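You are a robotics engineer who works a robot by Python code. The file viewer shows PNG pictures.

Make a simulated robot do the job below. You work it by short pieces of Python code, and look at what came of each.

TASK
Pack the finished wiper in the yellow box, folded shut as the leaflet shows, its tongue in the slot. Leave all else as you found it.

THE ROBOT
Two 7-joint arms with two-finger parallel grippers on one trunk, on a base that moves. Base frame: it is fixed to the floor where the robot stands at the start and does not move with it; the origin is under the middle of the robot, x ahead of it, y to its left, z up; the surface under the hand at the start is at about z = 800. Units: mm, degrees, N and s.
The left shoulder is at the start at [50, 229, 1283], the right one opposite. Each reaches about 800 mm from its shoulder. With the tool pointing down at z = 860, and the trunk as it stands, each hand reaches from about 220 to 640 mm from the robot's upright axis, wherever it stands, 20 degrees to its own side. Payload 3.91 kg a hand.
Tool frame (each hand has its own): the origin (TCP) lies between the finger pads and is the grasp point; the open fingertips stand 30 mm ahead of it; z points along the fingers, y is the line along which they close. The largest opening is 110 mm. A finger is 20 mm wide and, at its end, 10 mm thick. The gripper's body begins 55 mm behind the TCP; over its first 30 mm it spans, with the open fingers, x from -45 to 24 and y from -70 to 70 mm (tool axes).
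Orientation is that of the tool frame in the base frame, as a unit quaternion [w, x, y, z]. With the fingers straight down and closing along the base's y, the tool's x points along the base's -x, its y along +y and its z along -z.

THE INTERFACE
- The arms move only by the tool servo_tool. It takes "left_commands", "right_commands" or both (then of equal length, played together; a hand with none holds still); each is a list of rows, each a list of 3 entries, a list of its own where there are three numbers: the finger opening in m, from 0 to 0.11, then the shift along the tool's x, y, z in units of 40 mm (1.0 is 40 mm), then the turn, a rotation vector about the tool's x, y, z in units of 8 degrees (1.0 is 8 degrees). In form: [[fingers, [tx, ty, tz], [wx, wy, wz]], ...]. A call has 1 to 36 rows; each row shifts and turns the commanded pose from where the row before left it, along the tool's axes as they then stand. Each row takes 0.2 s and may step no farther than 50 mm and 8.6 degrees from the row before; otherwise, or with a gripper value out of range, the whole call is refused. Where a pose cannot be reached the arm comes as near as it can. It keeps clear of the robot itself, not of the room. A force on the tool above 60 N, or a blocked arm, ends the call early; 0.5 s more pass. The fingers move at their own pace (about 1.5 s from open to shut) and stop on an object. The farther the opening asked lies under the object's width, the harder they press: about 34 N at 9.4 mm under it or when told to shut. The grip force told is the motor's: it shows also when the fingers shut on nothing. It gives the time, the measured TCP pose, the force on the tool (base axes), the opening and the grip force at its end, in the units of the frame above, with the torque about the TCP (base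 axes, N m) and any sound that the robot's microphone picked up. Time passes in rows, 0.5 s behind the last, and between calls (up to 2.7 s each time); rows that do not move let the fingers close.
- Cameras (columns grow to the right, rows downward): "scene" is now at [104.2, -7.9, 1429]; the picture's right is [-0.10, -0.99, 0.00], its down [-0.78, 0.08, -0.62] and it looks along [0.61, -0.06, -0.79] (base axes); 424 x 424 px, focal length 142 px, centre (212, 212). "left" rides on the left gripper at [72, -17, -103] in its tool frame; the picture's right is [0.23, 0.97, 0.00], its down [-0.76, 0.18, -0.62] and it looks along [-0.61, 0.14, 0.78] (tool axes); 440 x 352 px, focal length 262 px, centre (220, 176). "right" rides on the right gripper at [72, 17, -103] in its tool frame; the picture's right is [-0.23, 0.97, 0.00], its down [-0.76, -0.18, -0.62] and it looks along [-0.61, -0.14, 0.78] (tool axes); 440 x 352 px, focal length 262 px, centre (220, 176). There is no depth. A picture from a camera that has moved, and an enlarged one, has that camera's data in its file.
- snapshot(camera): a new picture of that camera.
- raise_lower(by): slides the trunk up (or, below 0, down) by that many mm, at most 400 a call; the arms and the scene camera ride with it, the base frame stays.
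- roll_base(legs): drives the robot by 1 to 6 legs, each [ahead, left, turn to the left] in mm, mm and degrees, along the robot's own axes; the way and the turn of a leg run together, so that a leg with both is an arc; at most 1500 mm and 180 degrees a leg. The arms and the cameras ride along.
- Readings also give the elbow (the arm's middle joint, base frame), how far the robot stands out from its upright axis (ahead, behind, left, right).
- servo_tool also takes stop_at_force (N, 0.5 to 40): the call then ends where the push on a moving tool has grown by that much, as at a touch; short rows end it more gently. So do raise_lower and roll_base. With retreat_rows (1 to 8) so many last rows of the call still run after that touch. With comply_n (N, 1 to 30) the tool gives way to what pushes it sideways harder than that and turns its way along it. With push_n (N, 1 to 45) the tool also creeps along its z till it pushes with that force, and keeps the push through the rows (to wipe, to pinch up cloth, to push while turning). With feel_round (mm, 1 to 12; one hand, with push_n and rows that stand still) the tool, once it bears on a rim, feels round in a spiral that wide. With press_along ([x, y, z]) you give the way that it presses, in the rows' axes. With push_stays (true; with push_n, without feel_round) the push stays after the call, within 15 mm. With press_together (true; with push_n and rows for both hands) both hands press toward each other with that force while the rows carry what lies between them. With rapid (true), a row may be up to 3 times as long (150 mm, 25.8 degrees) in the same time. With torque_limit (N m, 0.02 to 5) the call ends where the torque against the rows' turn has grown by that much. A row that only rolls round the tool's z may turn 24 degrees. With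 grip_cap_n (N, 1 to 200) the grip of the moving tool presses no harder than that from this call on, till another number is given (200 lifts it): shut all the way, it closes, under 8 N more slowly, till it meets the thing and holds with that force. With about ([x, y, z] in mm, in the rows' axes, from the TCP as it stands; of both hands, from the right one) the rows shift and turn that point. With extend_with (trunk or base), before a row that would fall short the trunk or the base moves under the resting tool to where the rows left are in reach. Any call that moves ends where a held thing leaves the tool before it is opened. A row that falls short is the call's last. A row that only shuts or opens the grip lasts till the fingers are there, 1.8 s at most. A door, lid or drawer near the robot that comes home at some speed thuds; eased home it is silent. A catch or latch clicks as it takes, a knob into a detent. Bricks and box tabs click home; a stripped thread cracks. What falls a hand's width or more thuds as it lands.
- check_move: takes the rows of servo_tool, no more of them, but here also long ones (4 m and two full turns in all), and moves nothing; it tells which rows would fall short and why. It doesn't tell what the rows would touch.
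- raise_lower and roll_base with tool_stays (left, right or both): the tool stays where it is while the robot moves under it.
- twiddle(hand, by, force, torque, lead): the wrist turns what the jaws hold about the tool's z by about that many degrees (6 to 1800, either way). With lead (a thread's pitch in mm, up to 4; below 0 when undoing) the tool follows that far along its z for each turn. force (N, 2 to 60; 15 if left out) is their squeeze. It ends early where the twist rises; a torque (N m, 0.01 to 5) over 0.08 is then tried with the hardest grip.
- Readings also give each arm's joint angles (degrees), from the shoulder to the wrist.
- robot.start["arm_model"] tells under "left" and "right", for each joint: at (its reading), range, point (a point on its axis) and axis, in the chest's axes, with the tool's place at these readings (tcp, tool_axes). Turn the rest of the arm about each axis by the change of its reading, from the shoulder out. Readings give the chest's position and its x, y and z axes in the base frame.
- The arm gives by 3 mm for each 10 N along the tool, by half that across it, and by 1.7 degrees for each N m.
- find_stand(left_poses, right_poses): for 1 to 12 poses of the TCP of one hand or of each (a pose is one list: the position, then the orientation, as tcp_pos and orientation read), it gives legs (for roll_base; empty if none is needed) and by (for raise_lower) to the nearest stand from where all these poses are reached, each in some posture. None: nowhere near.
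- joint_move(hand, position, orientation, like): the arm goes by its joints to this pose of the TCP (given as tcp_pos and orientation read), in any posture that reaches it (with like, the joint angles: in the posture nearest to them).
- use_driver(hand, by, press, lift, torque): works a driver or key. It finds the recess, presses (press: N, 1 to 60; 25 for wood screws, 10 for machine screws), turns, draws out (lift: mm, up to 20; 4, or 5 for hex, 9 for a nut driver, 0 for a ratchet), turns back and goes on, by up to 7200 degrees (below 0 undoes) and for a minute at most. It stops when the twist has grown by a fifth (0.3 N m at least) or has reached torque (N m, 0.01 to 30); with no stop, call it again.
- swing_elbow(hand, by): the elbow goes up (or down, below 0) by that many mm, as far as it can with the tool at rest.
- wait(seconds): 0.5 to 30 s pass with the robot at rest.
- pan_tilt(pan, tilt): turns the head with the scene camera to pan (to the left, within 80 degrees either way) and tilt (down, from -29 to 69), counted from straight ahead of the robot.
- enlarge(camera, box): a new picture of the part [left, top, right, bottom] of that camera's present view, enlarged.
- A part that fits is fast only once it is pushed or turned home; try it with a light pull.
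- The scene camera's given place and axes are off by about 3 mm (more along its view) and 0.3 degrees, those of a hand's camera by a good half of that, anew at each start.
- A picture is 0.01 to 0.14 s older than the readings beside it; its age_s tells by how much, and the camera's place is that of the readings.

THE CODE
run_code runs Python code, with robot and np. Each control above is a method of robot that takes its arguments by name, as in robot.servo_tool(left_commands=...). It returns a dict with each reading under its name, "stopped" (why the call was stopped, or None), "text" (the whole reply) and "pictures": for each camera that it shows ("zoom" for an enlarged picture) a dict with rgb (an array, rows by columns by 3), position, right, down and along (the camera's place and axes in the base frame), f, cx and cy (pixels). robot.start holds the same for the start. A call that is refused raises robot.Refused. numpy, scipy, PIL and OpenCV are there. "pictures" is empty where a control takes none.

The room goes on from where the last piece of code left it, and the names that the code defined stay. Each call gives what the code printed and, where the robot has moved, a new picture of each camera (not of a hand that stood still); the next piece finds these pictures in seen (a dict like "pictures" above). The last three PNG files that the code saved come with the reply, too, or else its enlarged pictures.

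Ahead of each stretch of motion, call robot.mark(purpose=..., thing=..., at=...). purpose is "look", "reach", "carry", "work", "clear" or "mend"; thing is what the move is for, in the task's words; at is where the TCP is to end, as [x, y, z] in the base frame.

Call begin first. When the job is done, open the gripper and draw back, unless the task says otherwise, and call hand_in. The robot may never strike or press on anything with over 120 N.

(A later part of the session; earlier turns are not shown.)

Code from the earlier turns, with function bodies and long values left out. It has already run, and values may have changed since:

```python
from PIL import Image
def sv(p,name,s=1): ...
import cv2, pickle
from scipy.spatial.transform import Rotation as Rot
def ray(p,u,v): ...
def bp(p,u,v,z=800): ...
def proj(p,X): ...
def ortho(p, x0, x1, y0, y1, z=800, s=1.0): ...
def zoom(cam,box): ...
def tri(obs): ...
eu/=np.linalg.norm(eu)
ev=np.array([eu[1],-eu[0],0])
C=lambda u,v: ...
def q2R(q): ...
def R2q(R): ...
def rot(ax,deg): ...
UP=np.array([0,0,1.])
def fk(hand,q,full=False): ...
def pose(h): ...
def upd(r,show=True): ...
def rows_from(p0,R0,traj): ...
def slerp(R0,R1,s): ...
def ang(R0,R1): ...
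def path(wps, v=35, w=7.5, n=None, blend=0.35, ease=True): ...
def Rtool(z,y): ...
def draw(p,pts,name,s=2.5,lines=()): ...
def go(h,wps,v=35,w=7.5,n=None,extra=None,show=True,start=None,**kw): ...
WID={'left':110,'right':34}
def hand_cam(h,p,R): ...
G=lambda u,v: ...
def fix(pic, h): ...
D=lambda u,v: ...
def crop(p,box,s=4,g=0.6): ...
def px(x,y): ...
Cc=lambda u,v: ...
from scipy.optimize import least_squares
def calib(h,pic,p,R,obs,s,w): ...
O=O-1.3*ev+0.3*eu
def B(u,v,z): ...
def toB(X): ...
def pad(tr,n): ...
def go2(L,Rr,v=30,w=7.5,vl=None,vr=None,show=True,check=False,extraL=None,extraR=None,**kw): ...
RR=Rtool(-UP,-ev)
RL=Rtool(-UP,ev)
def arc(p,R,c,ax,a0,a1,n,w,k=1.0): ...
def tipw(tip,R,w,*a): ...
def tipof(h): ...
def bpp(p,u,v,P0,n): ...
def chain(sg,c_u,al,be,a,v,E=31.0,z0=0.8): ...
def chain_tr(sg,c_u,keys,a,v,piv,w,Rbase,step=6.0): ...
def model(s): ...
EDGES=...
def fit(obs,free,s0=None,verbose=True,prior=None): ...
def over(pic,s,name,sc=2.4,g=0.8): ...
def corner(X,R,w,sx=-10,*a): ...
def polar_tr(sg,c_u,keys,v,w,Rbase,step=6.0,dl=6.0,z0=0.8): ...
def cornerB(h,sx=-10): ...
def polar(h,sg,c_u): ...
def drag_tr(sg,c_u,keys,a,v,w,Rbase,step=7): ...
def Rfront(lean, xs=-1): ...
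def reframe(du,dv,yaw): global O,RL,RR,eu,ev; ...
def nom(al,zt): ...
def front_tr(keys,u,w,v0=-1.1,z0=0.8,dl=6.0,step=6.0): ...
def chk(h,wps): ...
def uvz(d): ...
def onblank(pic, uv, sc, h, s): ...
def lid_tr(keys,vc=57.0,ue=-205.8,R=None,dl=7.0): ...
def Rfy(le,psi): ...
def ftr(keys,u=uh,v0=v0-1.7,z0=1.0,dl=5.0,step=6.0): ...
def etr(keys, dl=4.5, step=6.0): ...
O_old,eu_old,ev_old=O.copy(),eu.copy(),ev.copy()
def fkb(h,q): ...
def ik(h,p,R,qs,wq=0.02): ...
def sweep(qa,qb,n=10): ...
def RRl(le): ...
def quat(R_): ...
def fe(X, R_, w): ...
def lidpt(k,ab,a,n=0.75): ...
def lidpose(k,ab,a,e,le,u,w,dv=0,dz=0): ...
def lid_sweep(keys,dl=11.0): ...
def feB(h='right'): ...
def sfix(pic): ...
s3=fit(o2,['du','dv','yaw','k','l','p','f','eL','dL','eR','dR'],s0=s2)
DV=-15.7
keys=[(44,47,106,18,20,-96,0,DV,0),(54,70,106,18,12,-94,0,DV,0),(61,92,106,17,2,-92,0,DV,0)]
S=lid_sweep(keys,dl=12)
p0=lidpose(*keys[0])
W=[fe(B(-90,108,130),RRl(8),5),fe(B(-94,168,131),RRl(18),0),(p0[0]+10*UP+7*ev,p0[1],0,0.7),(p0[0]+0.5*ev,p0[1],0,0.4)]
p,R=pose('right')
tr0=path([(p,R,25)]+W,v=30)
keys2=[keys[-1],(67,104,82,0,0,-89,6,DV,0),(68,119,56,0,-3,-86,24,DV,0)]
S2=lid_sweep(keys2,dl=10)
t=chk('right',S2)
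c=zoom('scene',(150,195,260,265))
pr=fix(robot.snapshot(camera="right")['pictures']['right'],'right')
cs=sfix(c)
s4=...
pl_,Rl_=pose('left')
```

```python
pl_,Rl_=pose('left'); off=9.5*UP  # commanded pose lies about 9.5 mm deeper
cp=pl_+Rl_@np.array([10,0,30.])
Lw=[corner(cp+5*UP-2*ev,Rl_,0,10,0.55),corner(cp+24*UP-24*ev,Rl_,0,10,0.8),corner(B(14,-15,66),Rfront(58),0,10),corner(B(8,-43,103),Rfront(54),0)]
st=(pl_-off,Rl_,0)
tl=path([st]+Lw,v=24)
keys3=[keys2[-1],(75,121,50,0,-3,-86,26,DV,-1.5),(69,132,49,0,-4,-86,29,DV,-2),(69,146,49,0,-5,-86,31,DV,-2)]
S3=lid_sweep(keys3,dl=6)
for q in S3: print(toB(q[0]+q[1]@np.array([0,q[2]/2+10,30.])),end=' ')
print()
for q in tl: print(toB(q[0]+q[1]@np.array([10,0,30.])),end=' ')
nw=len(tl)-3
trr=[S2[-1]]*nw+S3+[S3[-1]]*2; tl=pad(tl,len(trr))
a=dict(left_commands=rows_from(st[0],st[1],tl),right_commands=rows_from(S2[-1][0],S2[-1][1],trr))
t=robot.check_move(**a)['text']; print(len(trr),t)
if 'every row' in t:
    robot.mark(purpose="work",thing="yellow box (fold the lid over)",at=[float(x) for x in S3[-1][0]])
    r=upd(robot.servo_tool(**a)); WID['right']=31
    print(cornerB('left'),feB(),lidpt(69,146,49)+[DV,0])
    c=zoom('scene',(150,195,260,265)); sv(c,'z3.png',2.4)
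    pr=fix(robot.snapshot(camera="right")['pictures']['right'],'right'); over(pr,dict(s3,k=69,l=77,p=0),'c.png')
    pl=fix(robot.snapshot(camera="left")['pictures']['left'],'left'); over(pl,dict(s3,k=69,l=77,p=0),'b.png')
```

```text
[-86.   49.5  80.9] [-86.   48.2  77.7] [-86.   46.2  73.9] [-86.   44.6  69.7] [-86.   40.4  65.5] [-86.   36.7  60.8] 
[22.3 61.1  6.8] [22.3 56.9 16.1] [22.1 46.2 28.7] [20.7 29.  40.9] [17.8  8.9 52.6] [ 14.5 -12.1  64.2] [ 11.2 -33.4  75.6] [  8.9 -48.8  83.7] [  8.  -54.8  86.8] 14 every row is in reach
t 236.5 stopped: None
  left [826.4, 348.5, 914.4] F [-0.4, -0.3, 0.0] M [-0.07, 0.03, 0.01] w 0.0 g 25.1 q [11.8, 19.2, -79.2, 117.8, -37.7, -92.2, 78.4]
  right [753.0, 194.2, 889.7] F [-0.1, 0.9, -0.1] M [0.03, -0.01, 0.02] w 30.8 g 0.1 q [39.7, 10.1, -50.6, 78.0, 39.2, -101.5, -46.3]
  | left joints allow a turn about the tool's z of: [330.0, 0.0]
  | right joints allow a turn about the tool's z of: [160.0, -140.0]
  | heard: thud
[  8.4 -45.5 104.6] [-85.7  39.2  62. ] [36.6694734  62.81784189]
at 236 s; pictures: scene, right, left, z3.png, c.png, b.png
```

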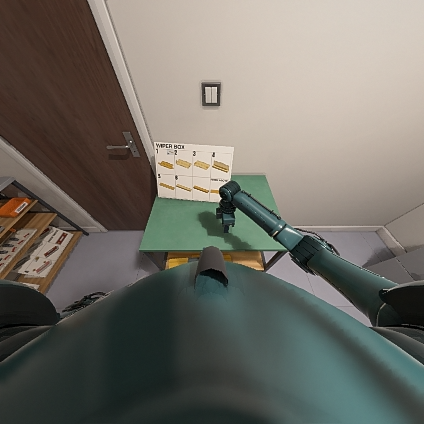

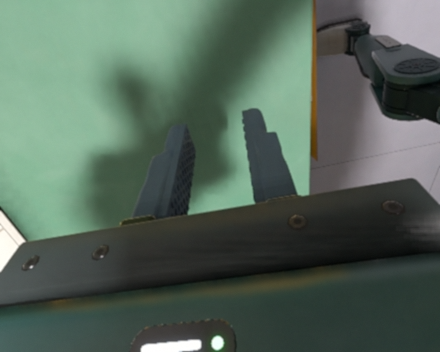

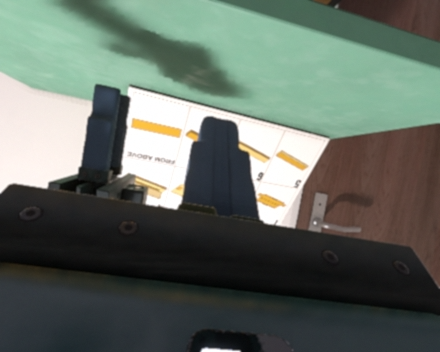

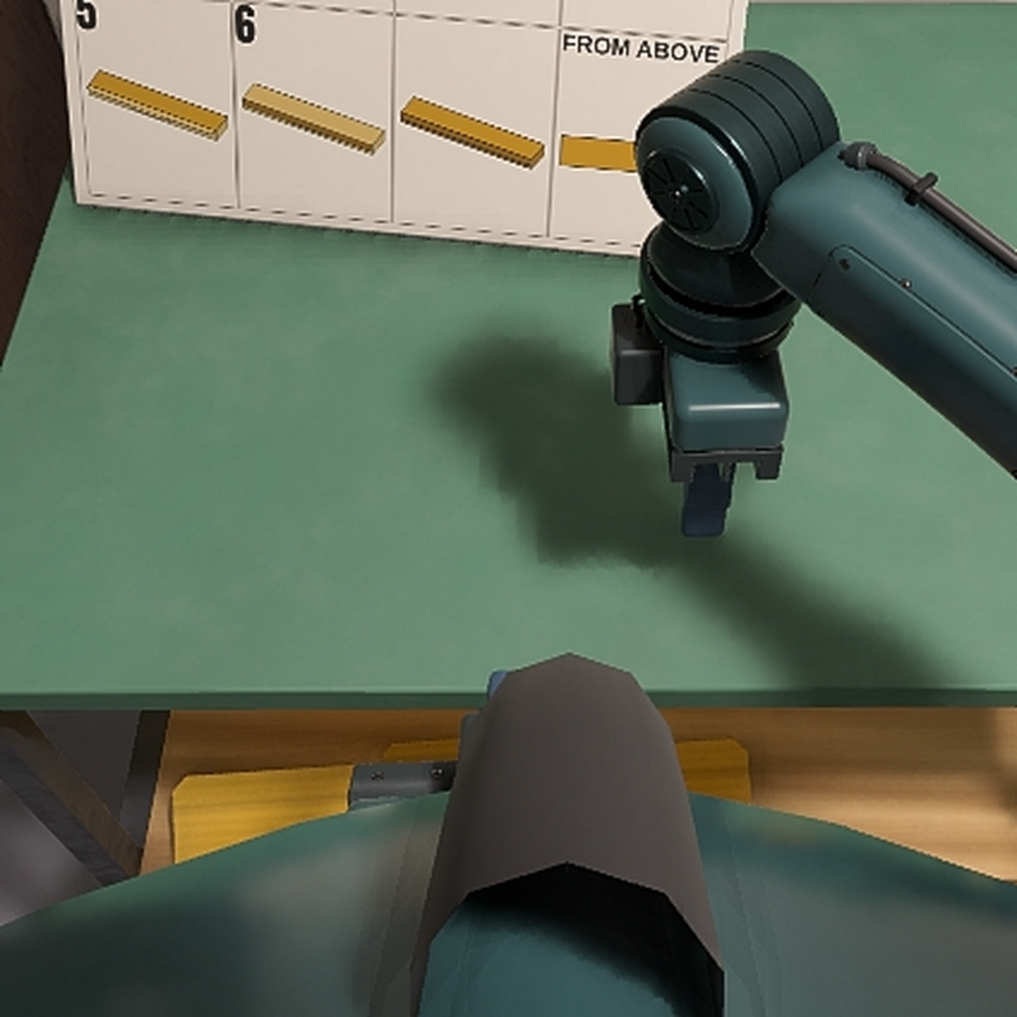

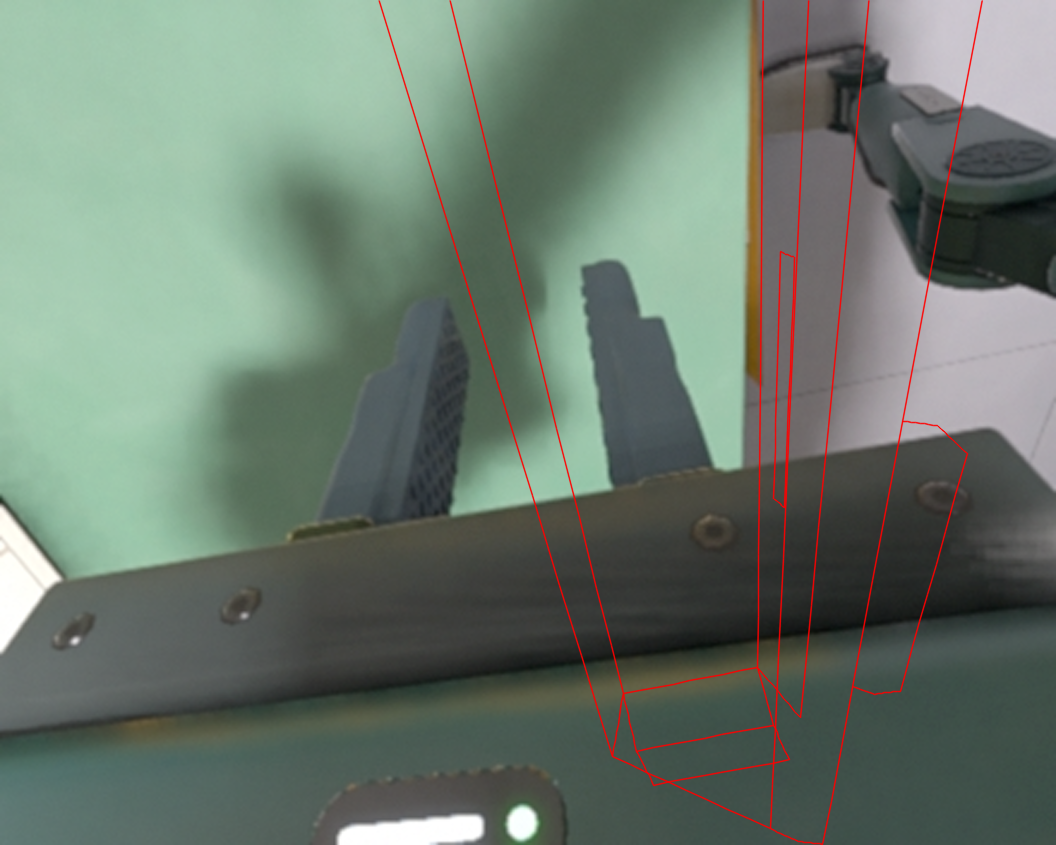

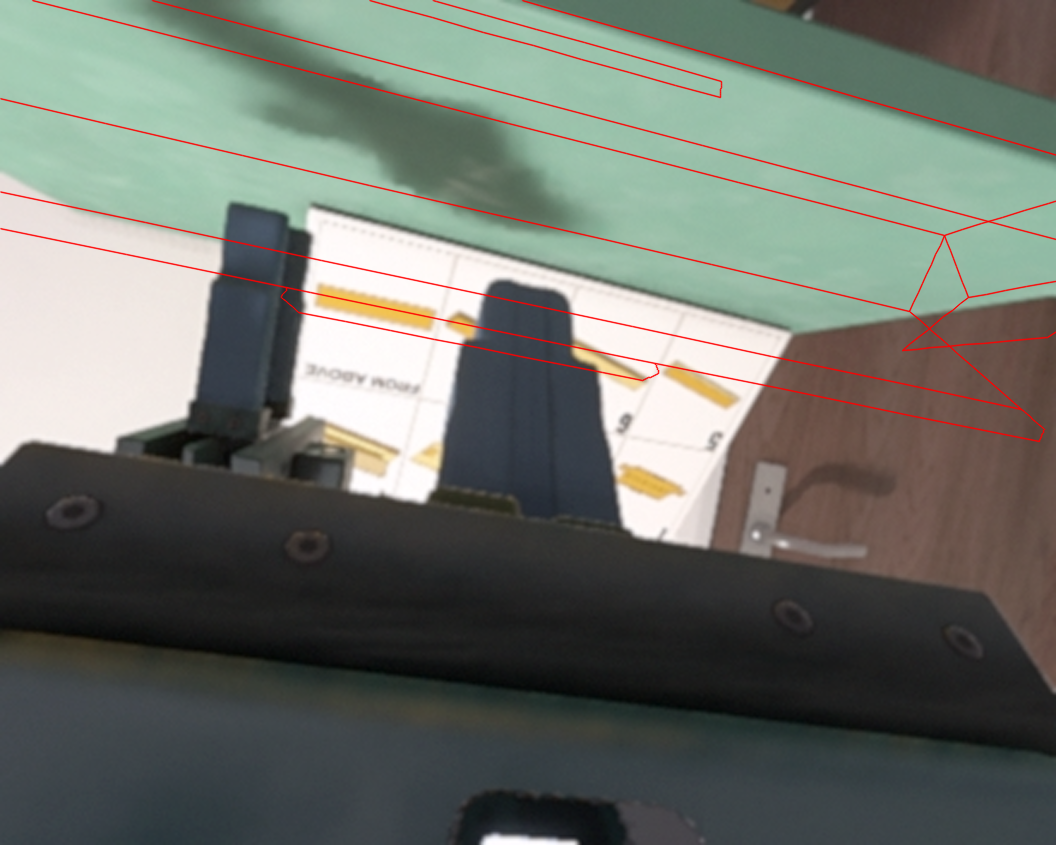

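```python
cz=zoom('scene',(165,255,245,300)); sv(cz,'z1.png',2.4)
cs=sfix(c)
ra,rb=ray(cs,172/2.4,792/2.4),ray(cs,749/2.4,756/2.4)
for z in (100,200,300,350,400,450,500):
    A_,B_=bp(cs,172/2.4,792/2.4,z),bp(cs,749/2.4,756/2.4,z); print(z,np.round(np.linalg.norm(A_-B_)),toB(A_),toB(B_))
zr=fix(zoom('right',(270,0,440,190)),'right'); sv(zr,'z2.png',2)
zl=fix(zoom('left',(240,0,440,100)),'left'); sv(zl,'z3.png',2)
print(r['text'])
```

```text
100 588.0 [ 378.1  200.  -700. ] [-209.6  209.7 -700. ]
200 543.0 [ 349.2  163.8 -600. ] [-194.2  172.8 -600. ]
300 499.0 [ 320.2  127.6 -500. ] [-178.9  135.9 -500. ]
350 477.0 [ 305.8  109.5 -450. ] [-171.2  117.4 -450. ]
400 455.0 [ 291.3   91.4 -400. ] [-163.6   98.9 -400. ]
450 433.0 [ 276.9   73.3 -350. ] [-155.9   80.5 -350. ]
500 411.0 [ 262.4   55.2 -300. ] [-148.3   62.  -300. ]
time_s: 236.5
left_tcp_pos: [826.4, 348.5, 914.4]
left_orientation: [0.339, 0.586, 0.674, -0.295]
left_ft_force: [-0.4, -0.3, 0.0]
left_mean force: [0.02, -0.04, 0.18]
left_moment: [-0.07, 0.03, 0.01]
left_width: 0.0
left_grasp_force: 25.1
left_joint angles: [11.8, 19.2, -79.2, 117.8, -37.7, -92.2, 78.4]
left_elbow: [1096.8, 572.2, 991.8]
right_tcp_pos: [753.0, 194.2, 889.7]
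right_orientation: [-0.003, -0.069, 0.997, 0.043]
right_ft_force: [-0.1, 0.9, -0.1]
right_mean force: [0.0, 0.07, 0.01]
right_moment: [0.03, -0.01, 0.02]
right_width: 30.8
right_grasp_force: 0.1
right_joint angles: [39.7, 10.1, -50.6, 78.0, 39.2, -101.5, -46.3]
right_elbow: [531.9, 375.8, 1051.4]
left joints allow a turn about the tool's z of: [330.0, 0.0]
right joints allow a turn about the tool's z of: [160.0, -140.0]
trunk travel left (down, up): [-502.0, 1.0]
robot x, y, heading: [768.8, 655.8, -84.5]
stands out: [525.0, 295.0, 369.0, 340.0]
chest position: [772.1, 656.7, 1281.8]
chest axes: [[0.0946, -0.9955, 0.0001], [0.9955, 0.0946, 0.0], [0.0, 0.0001, 1.0]]
head pan, tilt: [-0.1, 51.9]
heard: thud
at 236 s; pictures: z1.png, z2.png, z3.png
```

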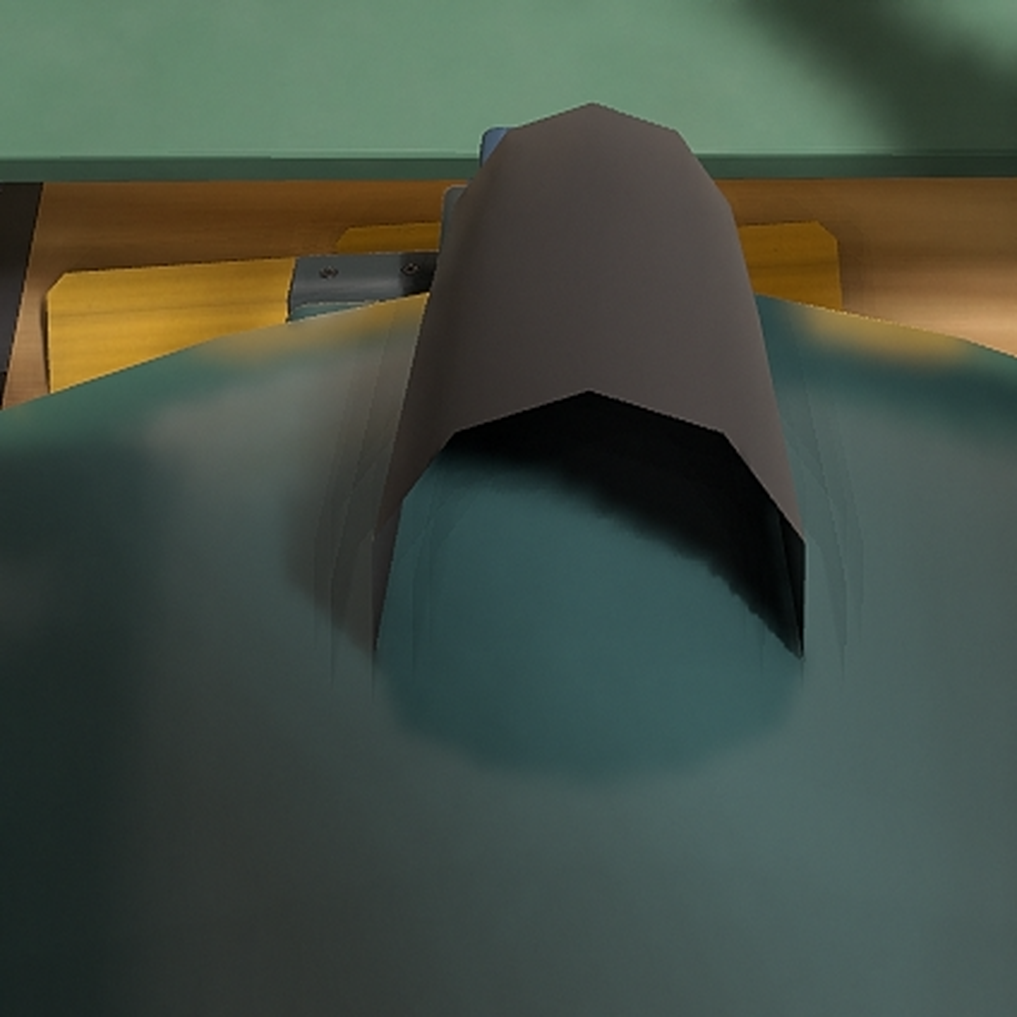

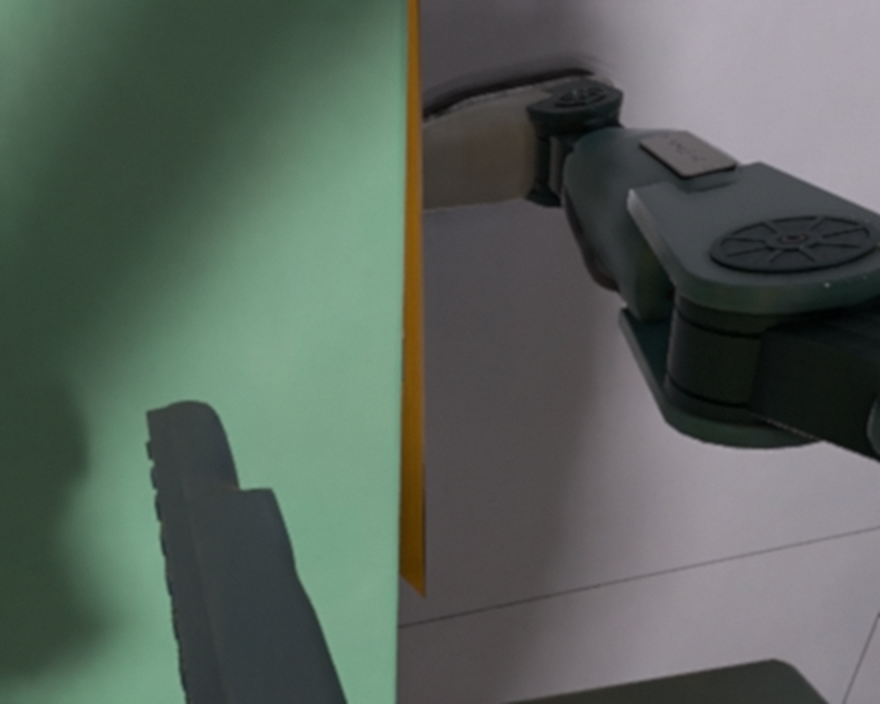

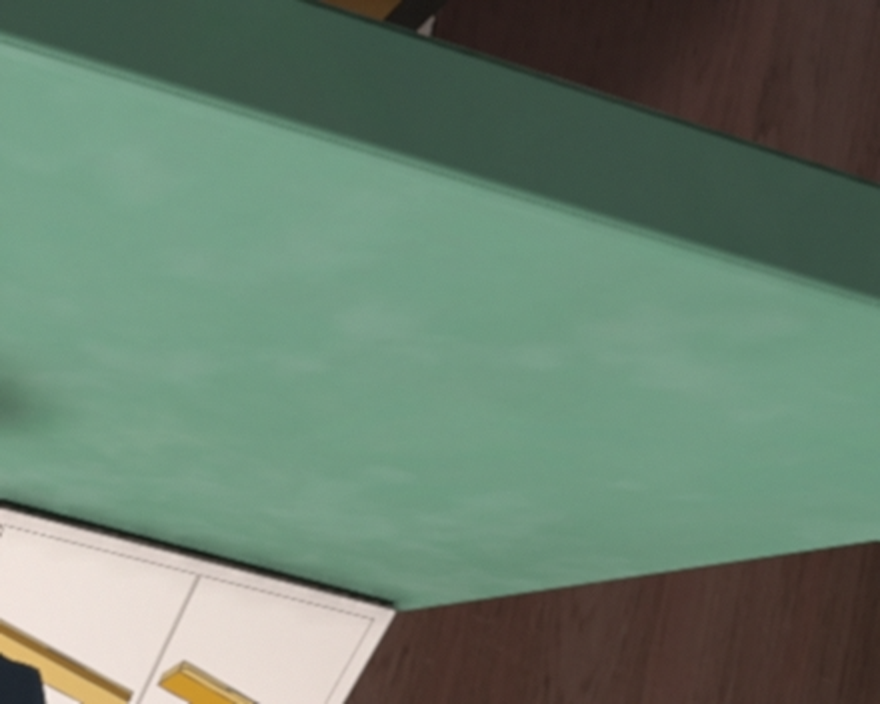

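```python
for z in (0,100,200,300,350,400,450,500):
    print(z,toB(bp(zr,425/2,597/2,z)),toB(bp(zr,420/2,1/2,z)),'| knee',toB(bp(zr,630/2,195/2,z)),'toe',toB(bp(zr,425/2,160/2,z)))
print('cam',toB(zr['position']))
czs=sfix(cz)
pts={'P0L':(47,292),'P1L':(63,273),'T0L':(336,252),'T1L':(338,243),'T2L':(350,228),'P0R':(838,240),'P1R':(820,222)}
def pose_fit(obs,s,x0):
    M=model(dict(s,du=0,dv=0,yaw=0,roll=0)); Ml={k:toB(X) for k,X in M.items()}
    def X_(x,k):
        l=np.array([(M[k]-O)@eu,(M[k]-O)@ev,(M[k]-O)[2]]); q=Rot.from_euler('xyz',x[3:6],degrees=True).apply(l)+x[:3]; return B(*q)
    def res(x):
        return np.concatenate([(proj(pic,X_(x,k))-np.array(uv)/sc)*((X_(x,k)-pic['position'])@pic['along'])/pic['f'] for pic,sc,P in obs for k,uv in P.items()]+[(x[3:]-x0[3:])*0.01])
    so=least_squares(res,x0); print(np.round(so.x,1),np.round(so.fun[:-3],1)); return so.x,{k:toB(X_(so.x,k)) for k in M}
x,Mp=pose_fit([(czs,2.4,pts),(zr,2,{'FL':(425,597)})],dict(s3,k=45,l=8,p=0),np.array([55,-120,-400,0,0,0.]))
print({k:Mp[k] for k in ('FL','FR','BfL','BfR','BbL','BbR','LL','P1L')})
```

```text
0 [ 656.3 -314.1 -800. ] [-7.000e-01 -3.128e+02 -8.000e+02] | knee [ 214.9 -520.5 -800. ] toe [ 130.7 -316.6 -800. ]
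100 [ 574.7 -276.8 -700. ] [ -16.2 -275.6 -700. ] | knee [ 177.7 -462.4 -700. ] toe [ 102. -279. -700.]
200 [ 493.1 -239.5 -600. ] [ -31.6 -238.4 -600. ] | knee [ 140.6 -404.4 -600. ] toe [  73.3 -241.5 -600. ]
300 [ 411.5 -202.2 -500. ] [ -47.1 -201.3 -500. ] | knee [ 103.4 -346.3 -500. ] toe [  44.6 -203.9 -500. ]
350 [ 370.7 -183.5 -450. ] [ -54.8 -182.7 -450. ] | knee [  84.8 -317.2 -450. ] toe [  30.3 -185.1 -450. ]
400 [ 329.9 -164.9 -400. ] [ -62.6 -164.1 -400. ] | knee [  66.2 -288.2 -400. ] toe [  15.9 -166.3 -400. ]
450 [ 289.1 -146.2 -350. ] [ -70.3 -145.5 -350. ] | knee [  47.7 -259.1 -350. ] toe [   1.6 -147.6 -350. ]
500 [ 248.3 -127.6 -300. ] [ -78.  -126.9 -300. ] | knee [  29.1 -230.1 -300. ] toe [ -12.8 -128.8 -300. ]
cam [-154.3   56.6  193.5]
[  52.5 -125.8 -349.9  -18.2   -0.7   -1.5] [-1.5  0.8  0.3 -0.4  1.4  0.9  0.  -0.8 -0.   0.3  0.7 -0.1 -0.6 -0.2
 -0.5  0.4]
{'FL': array([ 258.5, -131.5, -312.1]), 'FR': array([-154.3, -120.6, -317.4]), 'BfL': array([ 258.9, -130.9, -346.1]), 'BfR': array([-153.9, -120. , -351.4]), 'BbL': array([ 261.3,  -55.4, -370.9]), 'BbR': array([-151.6,  -44.4, -376.2]), 'LL': array([ 263.1,   45.3, -307.1]), 'P1L': array([ 253.2,   64.1, -294.4])}
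at 236 s; pictures: none, as the robot has not moved
```

```python
W=[tipw(B(40,-80,85),Rfront(22),0),tipw(B(65,-128,55),Rfront(-12),0)]
p,R=pose('left'); tr=path([(p,R,0)]+W,v=30); t=chk('left',tr); print(len(tr),t)
if 'every row' in t:
    robot.mark(purpose="look",thing="fallen yellow box",at=[float(x) for x in W[-1][0]])
    r=go('left',W,v=30)
    pl=fix(robot.snapshot(camera="left")['pictures']['left'],'left'); sv(pl,'b.png',2.4)
```

```text
11 every row is in reach
t 239.2 stopped: None
  left [875.9, 401.8, 885.4] F [-0.8, -0.1, 0.8] M [-0.02, 0.01, 0.02] w 0.0 g 26.2 q [15.0, 20.4, -50.9, 115.0, 36.9, -112.8, 63.9]
  right [753.3, 193.8, 889.4] F [-0.6, 0.7, 0.0] M [0.03, 0.05, 0.01] w 30.8 g 0.1 q [39.8, 10.0, -50.6, 77.9, 39.2, -101.5, -46.3]
  | left joints allow a turn about the tool's z of: [260.0, -110.0]
at 239 s; pictures: scene, left, b.png
```

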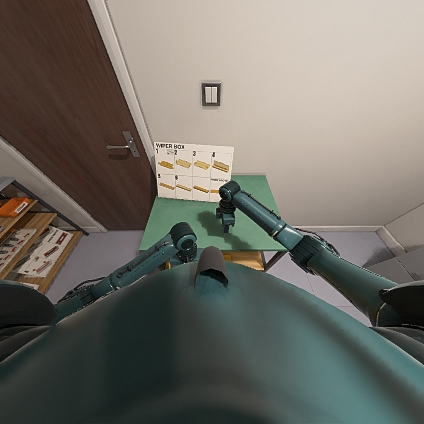

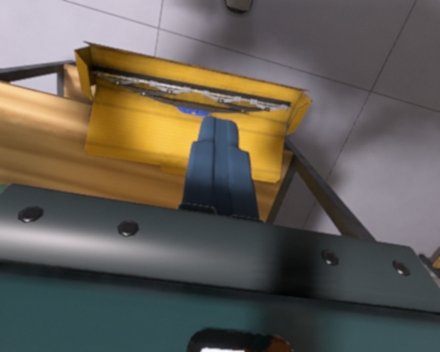

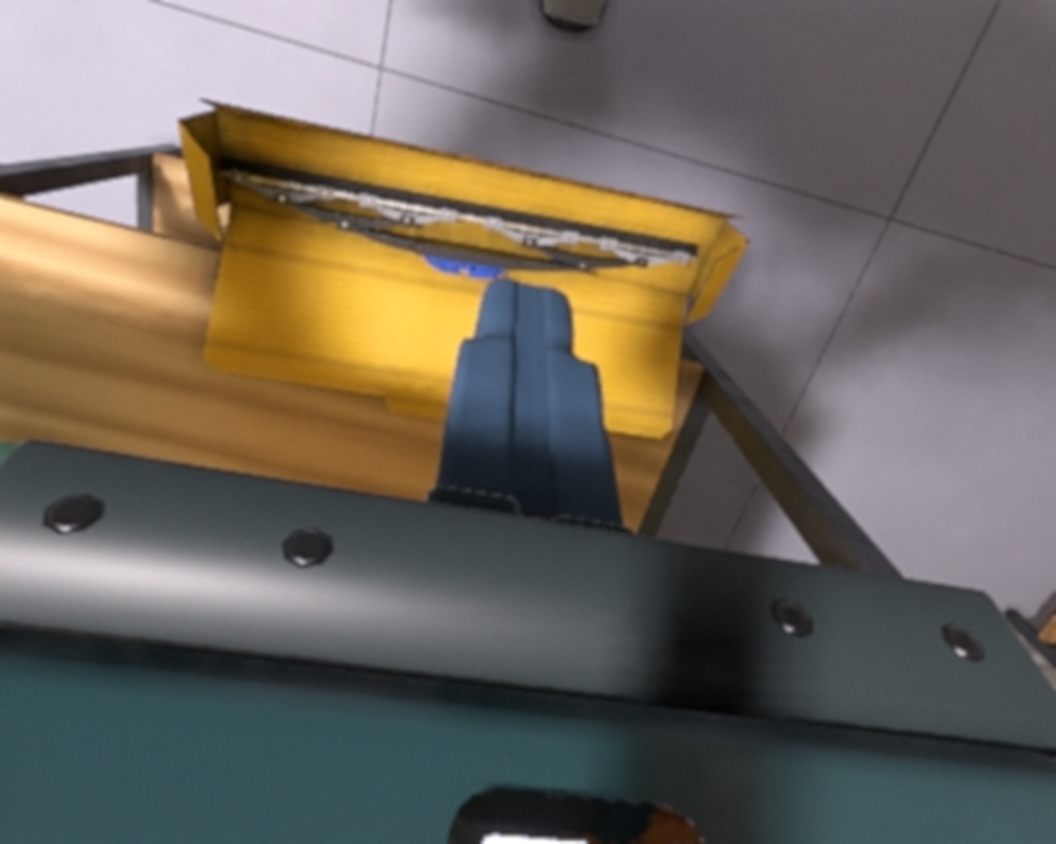

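```python
z1=fix(zoom('left',(50,20,190,180)),'left'); sv(z1,'z1.png',2.4)
z2=fix(zoom('left',(220,70,380,230)),'left'); sv(z2,'z2.png',2.4)
cz2=zoom('scene',(165,255,245,300)); sv(cz2,'z3.png',2.4)
```

```text
at 239 s; pictures: z1.png, z2.png, z3.png
```

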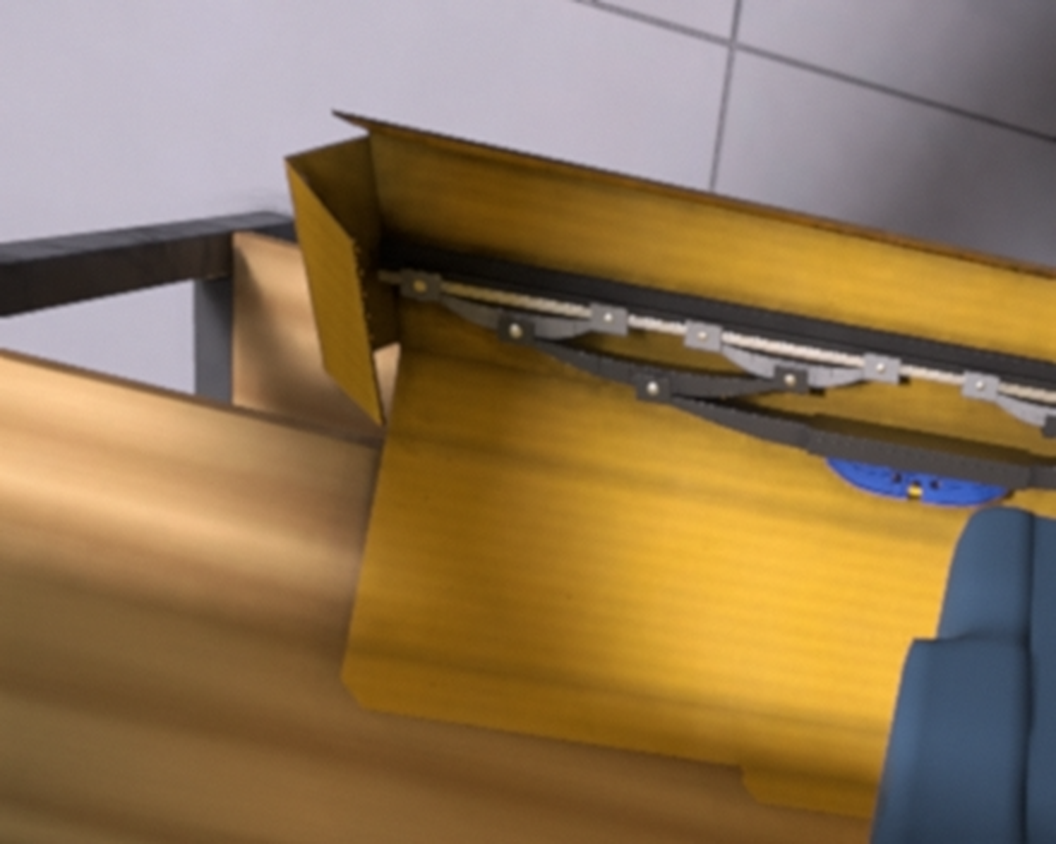

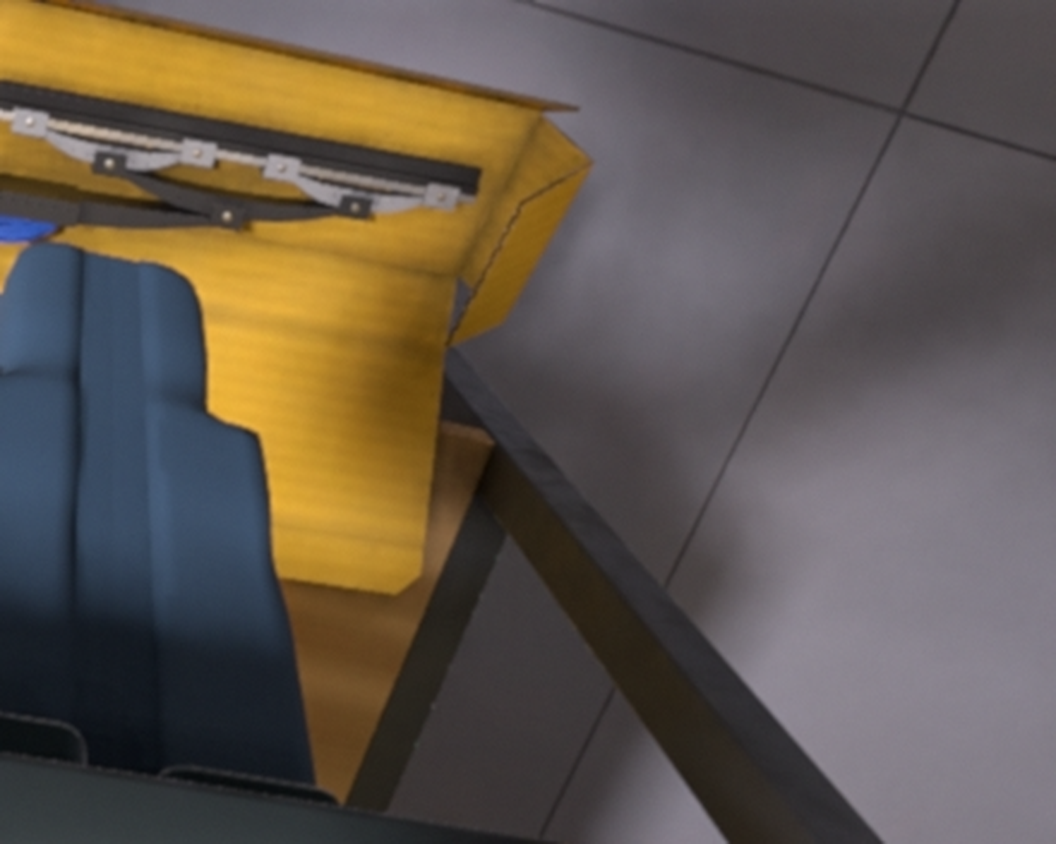

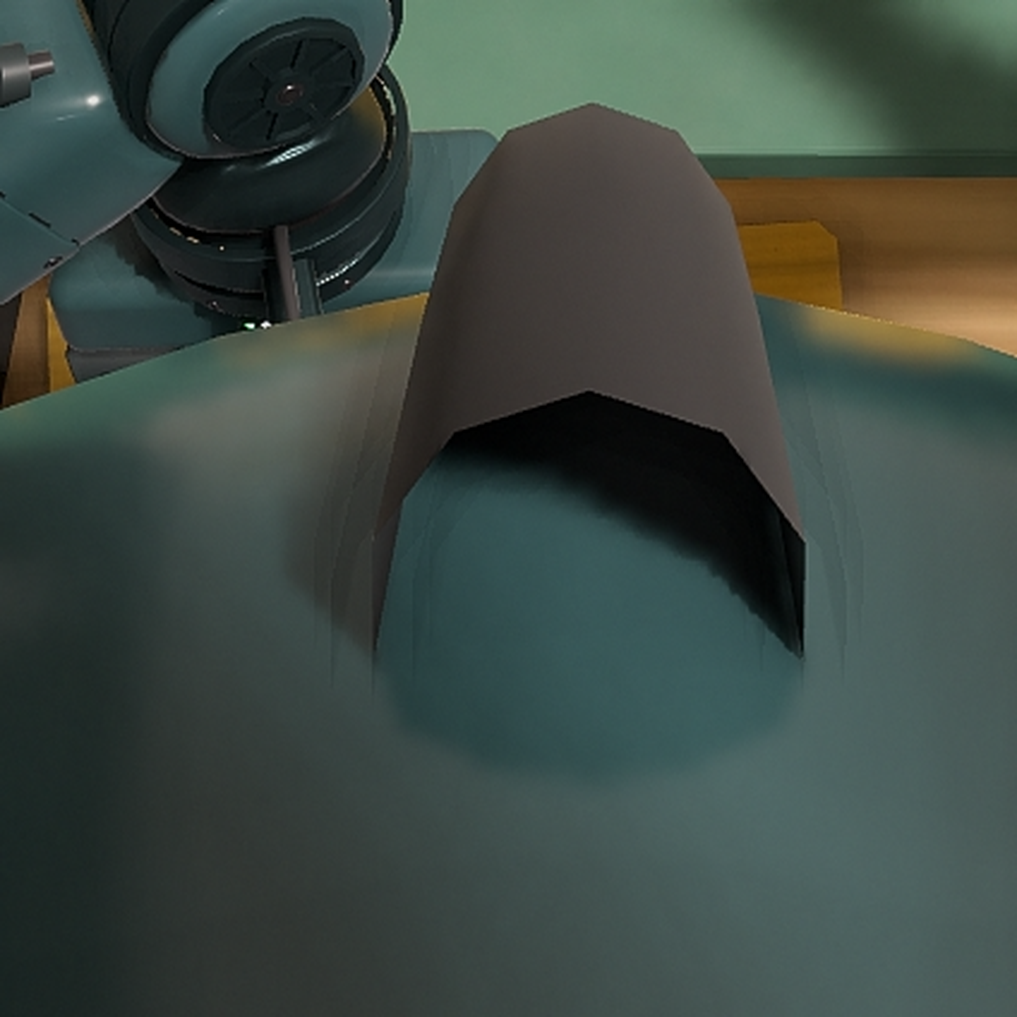

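```python
def pose_fit2(obs,s,x0,free):
    def get(x):
        ss=dict(s,du=0,dv=0,yaw=0,roll=0); ss.update(zip(free,x[6:])); M=model(ss); Rm=Rot.from_euler('xyz',x[3:6],degrees=True)
        return {k:B(*(Rm.apply(np.array([(X-O)@eu,(X-O)@ev,(X-O)[2]]))+x[:3])) for k,X in M.items()},ss
    x0=np.concatenate([x0,[s[k] for k in free]])
    def res(x):
        M,_=get(x)
        return np.concatenate([(proj(pic,M[k])-np.array(uv)/sc)*((M[k]-pic['position'])@pic['along'])/pic['f'] for pic,sc,P in obs for k,uv in P.items()]+[(x[3:]-x0[3:])*0.005])
    so=least_squares(res,x0); print(np.round(so.x[:6],1),dict(zip(free,np.round(so.x[6:]))),np.round(so.fun[:-(len(x0)-3)],1)); M,ss=get(so.x); return so.x,M,ss
PA={'FR':(333,111),'BfR':(368,132),'EfR':(286,160),'DfR':(350,240),'DbR':(386,426),'EbR':(324,369),'BbR':(399,343),'P0R':(342,680),'P1R':(362,708),'T0R':(743,767),'T2R':(758,803)}
PB={'FL':(579,108),'BfL':(545,110),'EfL':(594,162),'DfL':(520,205),'DbL':(449,347),'EbL':(501,323),'BbL':(459,277),'P0L':(421,577),'P1L':(398,594)}
xf,Mf,sf=pose_fit2([(czs,2.4,pts),(zr,2,{'FL':(425,597)}),(z1,2.4,PA),(z2,2.4,PB)],dict(s3,k=45,l=8,p=0),np.array([52,-125,-350,-18,0,-1.5]),['k','l','p','f','eL','dL','eR','dR'])
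for k in ('FL','FR','BfL','BfR','BbL','BbR','KL','KR','LL','LR','P1L','P1R'): print(k,toB(Mf[k]),round(Mf[k][2]))
# shelf edge and legs
for z in (400,430,460,490):
    print(z,'upper shelf edge',toB(bp(z1,2/2.4,350/2.4,z)),toB(bp(z1,378/2.4,442/2.4,z)),'corner L',toB(bp(z2,495/2.4,440/2.4,z)),toB(bp(z2,440/2.4,420/2.4,z)))
print('leg foot L',toB(bp(z2,450/2.4,348/2.4,0)),'leg foot R',toB(bp(z1,270/2.4,212/2.4,0)))
rb=np.array([768.8,655.8,0]); print('robot axis',toB(rb))
```

```text
[  54.3 -125.8 -343.8  -22.     1.7   -0.9] {'k': np.float64(44.0), 'l': np.float64(11.0), 'p': np.float64(0.0), 'f': np.float64(57.0), 'eL': np.float64(61.0), 'dL': np.float64(75.0), 'eR': np.float64(55.0), 'dR': np.float64(77.0)} [ 0.5  2.1  2.   1.   0.5  1.7 -0.9  0.  -1.1  1.1 -0.  -0.6 -1.6 -0.7
  1.7  0.  -0.5  0.4  0.6  0.5  0.4 -1.5  1.  -0.  -1.2 -0.7  1.3 -0.
  0.4  0.2 -1.1  0.   0.3  1.  -0.4  0.8 -1.7 -0.   0.7  1.2 -1.1  1.6
 -0.5 -0.1  0.7  0.1 -1.   0.3  0.8 -0.3 -0.1 -0.2  0.2  0.5 -0.8  1.8]
FL [ 261.6 -135.1 -315.7] 484
FR [-151.1 -128.7 -303.1] 497
BfL [ 260.7 -128.5 -349. ] 451
BfR [-152.  -122.2 -336.4] 464
BbL [ 261.   -54.7 -378.8] 421
BbR [-151.8  -48.4 -366.2] 434
KL [ 261.9  -21.2 -365.2] 435
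KR [-150.9  -14.8 -352.7] 447
LL [ 264.4   48.2 -319.5] 481
LR [-148.4   54.6 -306.9] 493
P1L [ 254.7   67.2 -306.6] 493
P1R [-137.4   73.2 -294.7] 505
400 upper shelf edge [-316.6   -4.8 -400. ] [-172.     0.9 -400. ] corner L [ 312.    20.5 -400. ] [ 282.9   16.3 -400. ]
430 upper shelf edge [-298.2  -13.2 -370. ] [-160.9   -7.7 -370. ] corner L [ 298.9   10.9 -370. ] [ 271.2    6.9 -370. ]
460 upper shelf edge [-279.8  -21.5 -340. ] [-149.7  -16.3 -340. ] corner L [ 285.8    1.3 -340. ] [ 259.6   -2.5 -340. ]
490 upper shelf edge [-261.5  -29.8 -310. ] [-138.6  -24.9 -310. ] corner L [ 272.8   -8.3 -310. ] [ 248.   -11.9 -310. ]
leg foot L [ 425.9   84.2 -800. ] leg foot R [-388.7  -19.  -800. ]
robot axis [  -5.9 -387.8 -800. ]
at 239 s; pictures: none, as the robot has not moved
```

```python
def RLl(le): # left hand, closing along v, leaning toward the robot by le
    a=rot(eu,le)@RL
    return a if a[:,2]@ev*le>=0 else rot(eu,-le)@RL
Fm=(Mf['FL']+Mf['FR'])/2; Bm=(Mf['BfL']+Mf['BfR'])/2; print(toB(Fm),toB(Bm))
for le in (0,6,11):
    tg=tipw(Bm+(Fm-Bm)*12/34,RLl(le),40)
    print(le,robot.find_stand(left_poses=[[float(x) for x in tg[0]]+quat(tg[1])])['text'].replace('\n',' '))
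    print('  ',robot.check_move(left_commands=rows_from(*pose('left'),[tipw(B(60,-135,40),RLl(le),40),tg]))['text'])
rngL=np.array(robot.start['arm_model']['left']['range']); print(np.round(rngL))
print([uvz(RL[:,i]) for i in range(3)])
```

```text
[  55.3 -131.9 -309.4] [  54.4 -125.3 -342.7]
0 legs: [[-75.0, 0.0, 0.0]] by: -300.0
   left hand would fall short: row 2 (row 2: the arm is stretched; short by 45.0 mm and 0.0 degrees; no clear posture reaches the last pose from here; it does with the base -100.0 mm ahead and 0.0 to the left and the trunk moved by -150.0; with extend_with the robot looks for a place from which the rows are in reach)
6 legs: [[-75.0, -75.0, 0.0]] by: -200.0
   left hand would fall short: row 2 (row 2: the arm would meet the robot's body; short by 44.0 mm and 0.0 degrees; no clear posture reaches the last pose from here; it does with the base -71.0 mm ahead and 71.0 to the left and the trunk moved by -150.0; with extend_with the robot looks for a place from which the rows are in reach)
11 legs: [[-75.0, -75.0, 0.0]] by: -200.0
   left hand would fall short: row 2 (row 2: the arm would meet the robot's body; short by 43.0 mm and 0.0 degrees; no clear posture reaches the last pose from here; it does with the base -71.0 mm ahead and 71.0 to the left and the trunk moved by -150.0; with extend_with the robot looks for a place from which the rows are in reach)
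[[ -66.  170.]
 [ -23.  147.]
 [-147.  147.]
 [   2.  144.]
 [-164.  164.]
 [-115.  115.]
 [-172.  172.]]
[array([ 1.,  0., -0.]), array([0., 1., 0.]), array([ 0.,  0., -1.])]
at 239 s; pictures: scene
```

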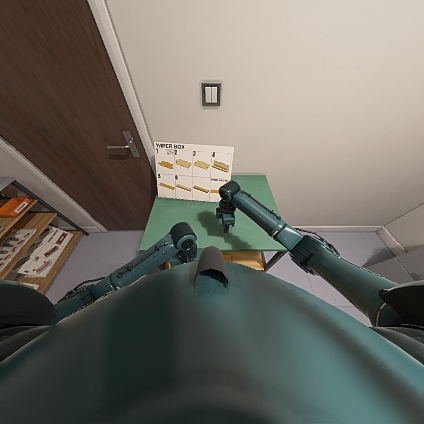

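```python
import re
def q_(h,tg):
    t=robot.check_move(**{h+'_commands':rows_from(*pose(h),[tg])})['text']
    m=re.search(r'degrees; (.*?)(; with extend|\)$)',t); return m.group(1)[:150] if m else t[:100]
for u in (55,120,180,235):
    for dz in (0,10,40):
        for le in (0,-15):
            X=Bm+(Fm-Bm)*12/34+(u-55)*eu+(dz-(u-55)*0.03)*UP
            print(u,dz,le,q_('left',tipw(X,RLl(le),30)))
```

```text
55 0 0 no clear posture reaches the last pose from here; it does with the base -100.0 mm ahead and 0.0 to the left and the trunk moved by -150.0
55 0 -15 the last pose is in reach with the trunk moved by -150.0 mm
55 10 0 no clear posture reaches the last pose from here; it does with the base -71.0 mm ahead and 71.0 to the left and the trunk moved by -150.0
55 10 -15 the last pose is in reach with the trunk moved by -150.0 mm
55 40 0 the last pose is in reach with the trunk moved by -100.0 mm
55 40 -15 the last pose is in reach with the trunk moved by -100.0 mm
120 0 0 no clear posture reaches the last pose from here; it does with the base -71.0 mm ahead and 71.0 to the left and the trunk moved by -150.0
120 0 -15 the last pose is in reach with the trunk moved by -150.0 mm
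120 10 0 no clear posture reaches the last pose from here; it does with the base -71.0 mm ahead and 71.0 to the left and the trunk moved by -150.0
120 10 -15 the last pose is in reach with the trunk moved by -100.0 mm
120 40 0 every row is in reach
120 40 -15 the last pose is in reach with the trunk moved by -100.0 mm
180 0 0 no clear posture reaches the last pose from here; it does with the base -71.0 mm ahead and 71.0 to the left and the trunk moved by -150.0
180 0 -15 the last pose is in reach with the trunk moved by -150.0 mm
180 10 0 no clear posture reaches the last pose from here; it does with the base -71.0 mm ahead and 71.0 to the left and the trunk moved by -150.0
180 10 -15 the last pose is in reach with the trunk moved by -100.0 mm
180 40 0 every row is in reach
180 40 -15 the last pose is in reach with the trunk moved by -100.0 mm
235 0 0 the last pose is in reach with the trunk moved by -100.0 mm
235 0 -15 the last pose is in reach with the trunk moved by -150.0 mm
235 10 0 the last pose is in reach with the trunk moved by -100.0 mm
235 10 -15 the last pose is in reach with the trunk moved by -100.0 mm
235 40 0 every row is in reach
235 40 -15 the last pose is in reach with the trunk moved by -100.0 mm
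at 239 s; pictures: scene
```

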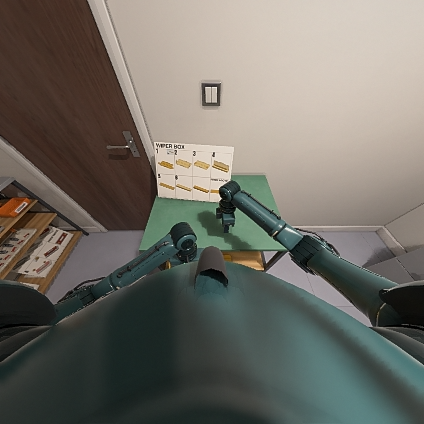

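```python
G=Bm+(Fm-Bm)*12/34
for le in (-4,-7,-10,-13):
    print(le,q_('left',tipw(G,RLl(le),36)),'|',q_('left',tipw(G-4*ev-3*UP,RLl(le),36)))
Lw=[tipw(B(55,-126,55),RLl(-11),36)]
Rw=[tipw(B(-120,40,110),RRl(-2),20),tipw(B(-290,-125,110),RR,0)]
go2(Lw,Rw,check=True)
print('table edge',[toB(O_old+u*eu_old+v*ev_old) for u,v in ((-205,-27.6),(0,-30.5),(200,-33))])
```

```text
-4 no clear posture reaches the last pose from here; it does with the base -71.0 mm ahead and -71.0 to the left and the trunk moved by -150.0 | no clear posture reaches the last pose from here; it does with the base -71.0 mm ahead and -71.0 to the left and the trunk moved by -150.0
-7 no clear posture reaches the last pose from here; it does with the base -71.0 mm ahead and -71.0 to the left and the trunk moved by -150.0 | no clear posture reaches the last pose from here; it does with the base -71.0 mm ahead and -71.0 to the left and the trunk moved by -150.0
-10 no clear posture reaches the last pose from here; it does with the base -71.0 mm ahead and -71.0 to the left and the trunk moved by -150.0 | no clear posture reaches the last pose from here; it does with the base -71.0 mm ahead and -71.0 to the left and the trunk moved by -150.0
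-13 the last pose is in reach with the trunk moved by -150.0 mm | no clear posture reaches the last pose from here; it does with the base -71.0 mm ahead and -71.0 to the left and the trunk moved by -150.0
14 every row is in reach
table edge [array([-205.3,  -18.4,    0. ]), array([ -0.4, -10.2,   0. ]), array([199.4,  -1.9,   0. ])]
at 239 s; pictures: scene
```

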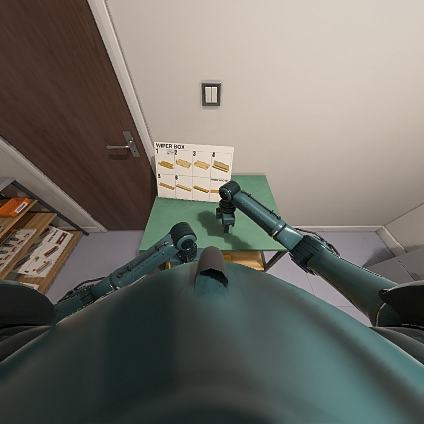

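```python
Lw=[tipw(B(55,-124,55),RLl(-4),36)]
robot.mark(purpose="mend",thing="fallen yellow box (reach for its front wall)",at=[float(x) for x in tipw(G,RLl(-15),36)[0]])
r=go2(Lw,Rw)
print(toB(np.array(r['left_elbow'])),toB(np.array(r['right_elbow'])))
CH=np.array(r['chest position']); CA=np.array(r['chest axes'])
for h in ('left','right'):
    _,_,P_=fkb(h,np.array(r[h+'_joint angles'])); print(h,[toB(x) for x in P_[[1,3,5,6]]])
```

```text
t 242.9 stopped: None
  left [865.8, 400.9, 885.1] F [0.6, -1.3, 0.3] M [-0.02, -0.01, 0.04] w 35.6 g 0.0 q [39.9, 29.7, -82.0, 118.2, 47.7, -94.0, -3.6]
  right [521.9, 356.1, 938.3] F [0.6, 0.3, 0.1] M [-0.02, 0.0, 0.02] w 0.0 g 26.8 q [15.5, 69.6, -45.1, 133.6, 56.4, -84.4, -36.8]
  | left joints allow a turn about the tool's z of: [200.0, -210.0]
  | right joints allow a turn about the tool's z of: [240.0, -140.0]
[ 351.5 -139.7  269.6] [-519.4 -315.1  368.5]
left [array([ 224. , -327.9,  481.4]), array([ 352.2, -140.9,  269.1]), array([  53.4, -108. ,  273.1]), array([  53.6, -112. ,  218.3])]
right [array([-233.5, -348.5,  481.4]), array([-520.9, -315.3,  368.2]), array([-291.8, -124.7,  328.6]), array([-291.5, -124.8,  273.6])]
at 243 s; pictures: scene, right, left
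```

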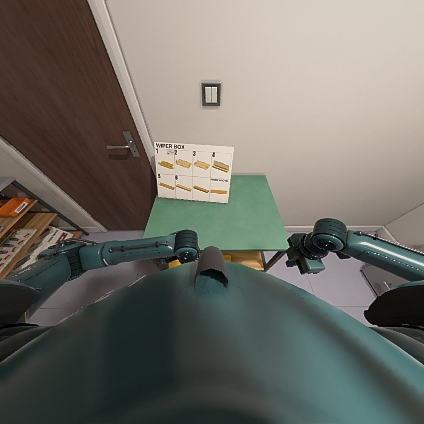

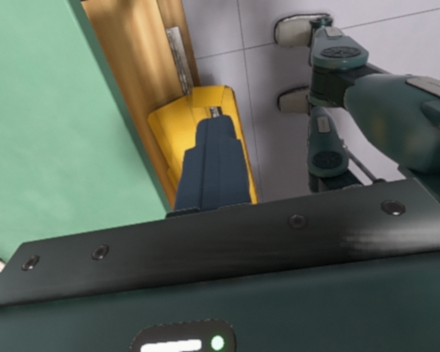

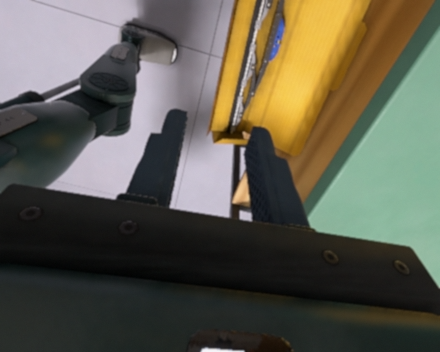

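```python
r=upd(robot.raise_lower(by=-270))
print(toB(tipof('left')),toB(tipof('right')),r['robot x, y, heading'])
pl=fix(robot.snapshot(camera="left")['pictures']['left'],'left'); pr=fix(robot.snapshot(camera="right")['pictures']['right'],'right')
def overM(pic,M,name,sc=2.4,g=0.8):
    im=cv2.resize((255*(pic['rgb']/255.)**g).astype(np.uint8),None,fx=sc,fy=sc,interpolation=cv2.INTER_CUBIC).copy()
    for a,b in EDGES:
        pts_=[M[a]+(M[b]-M[a])*t for t in np.linspace(0,1,9)]
        for X,Y in zip(pts_[:-1],pts_[1:]):
            if min((X-pic['position'])@pic['along'],(Y-pic['position'])@pic['along'])<20: continue
            ua=proj(pic,X)*sc; ub=proj(pic,Y)*sc; cv2.line(im,tuple(int(round(x)) for x in ua),tuple(int(round(x)) for x in ub),(255,0,0),1,cv2.LINE_AA)
    Image.fromarray(im).save(name)
overM(pl,Mf,'b.png'); overM(pr,Mf,'c.png')
```

```text
t 246.9 stopped: None
  left [866.9, 401.9, 615.9] F [-0.3, 0.6, 0.8] M [0.0, -0.01, 0.01] w 35.6 g 0.1 q [40.4, 29.9, -82.5, 118.4, 48.0, -93.8, -3.2]
  right [521.7, 356.5, 669.4] F [0.4, 0.7, 0.8] M [0.01, 0.02, 0.0] w 0.0 g 26.2 q [15.7, 69.9, -45.5, 133.7, 56.5, -84.2, -36.6]
[  56.  -124.9 -214. ] [-292.1 -125.9 -160.6] [768.8, 655.8, -84.5]
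at 247 s; pictures: scene, right, left, b.png, c.png
```

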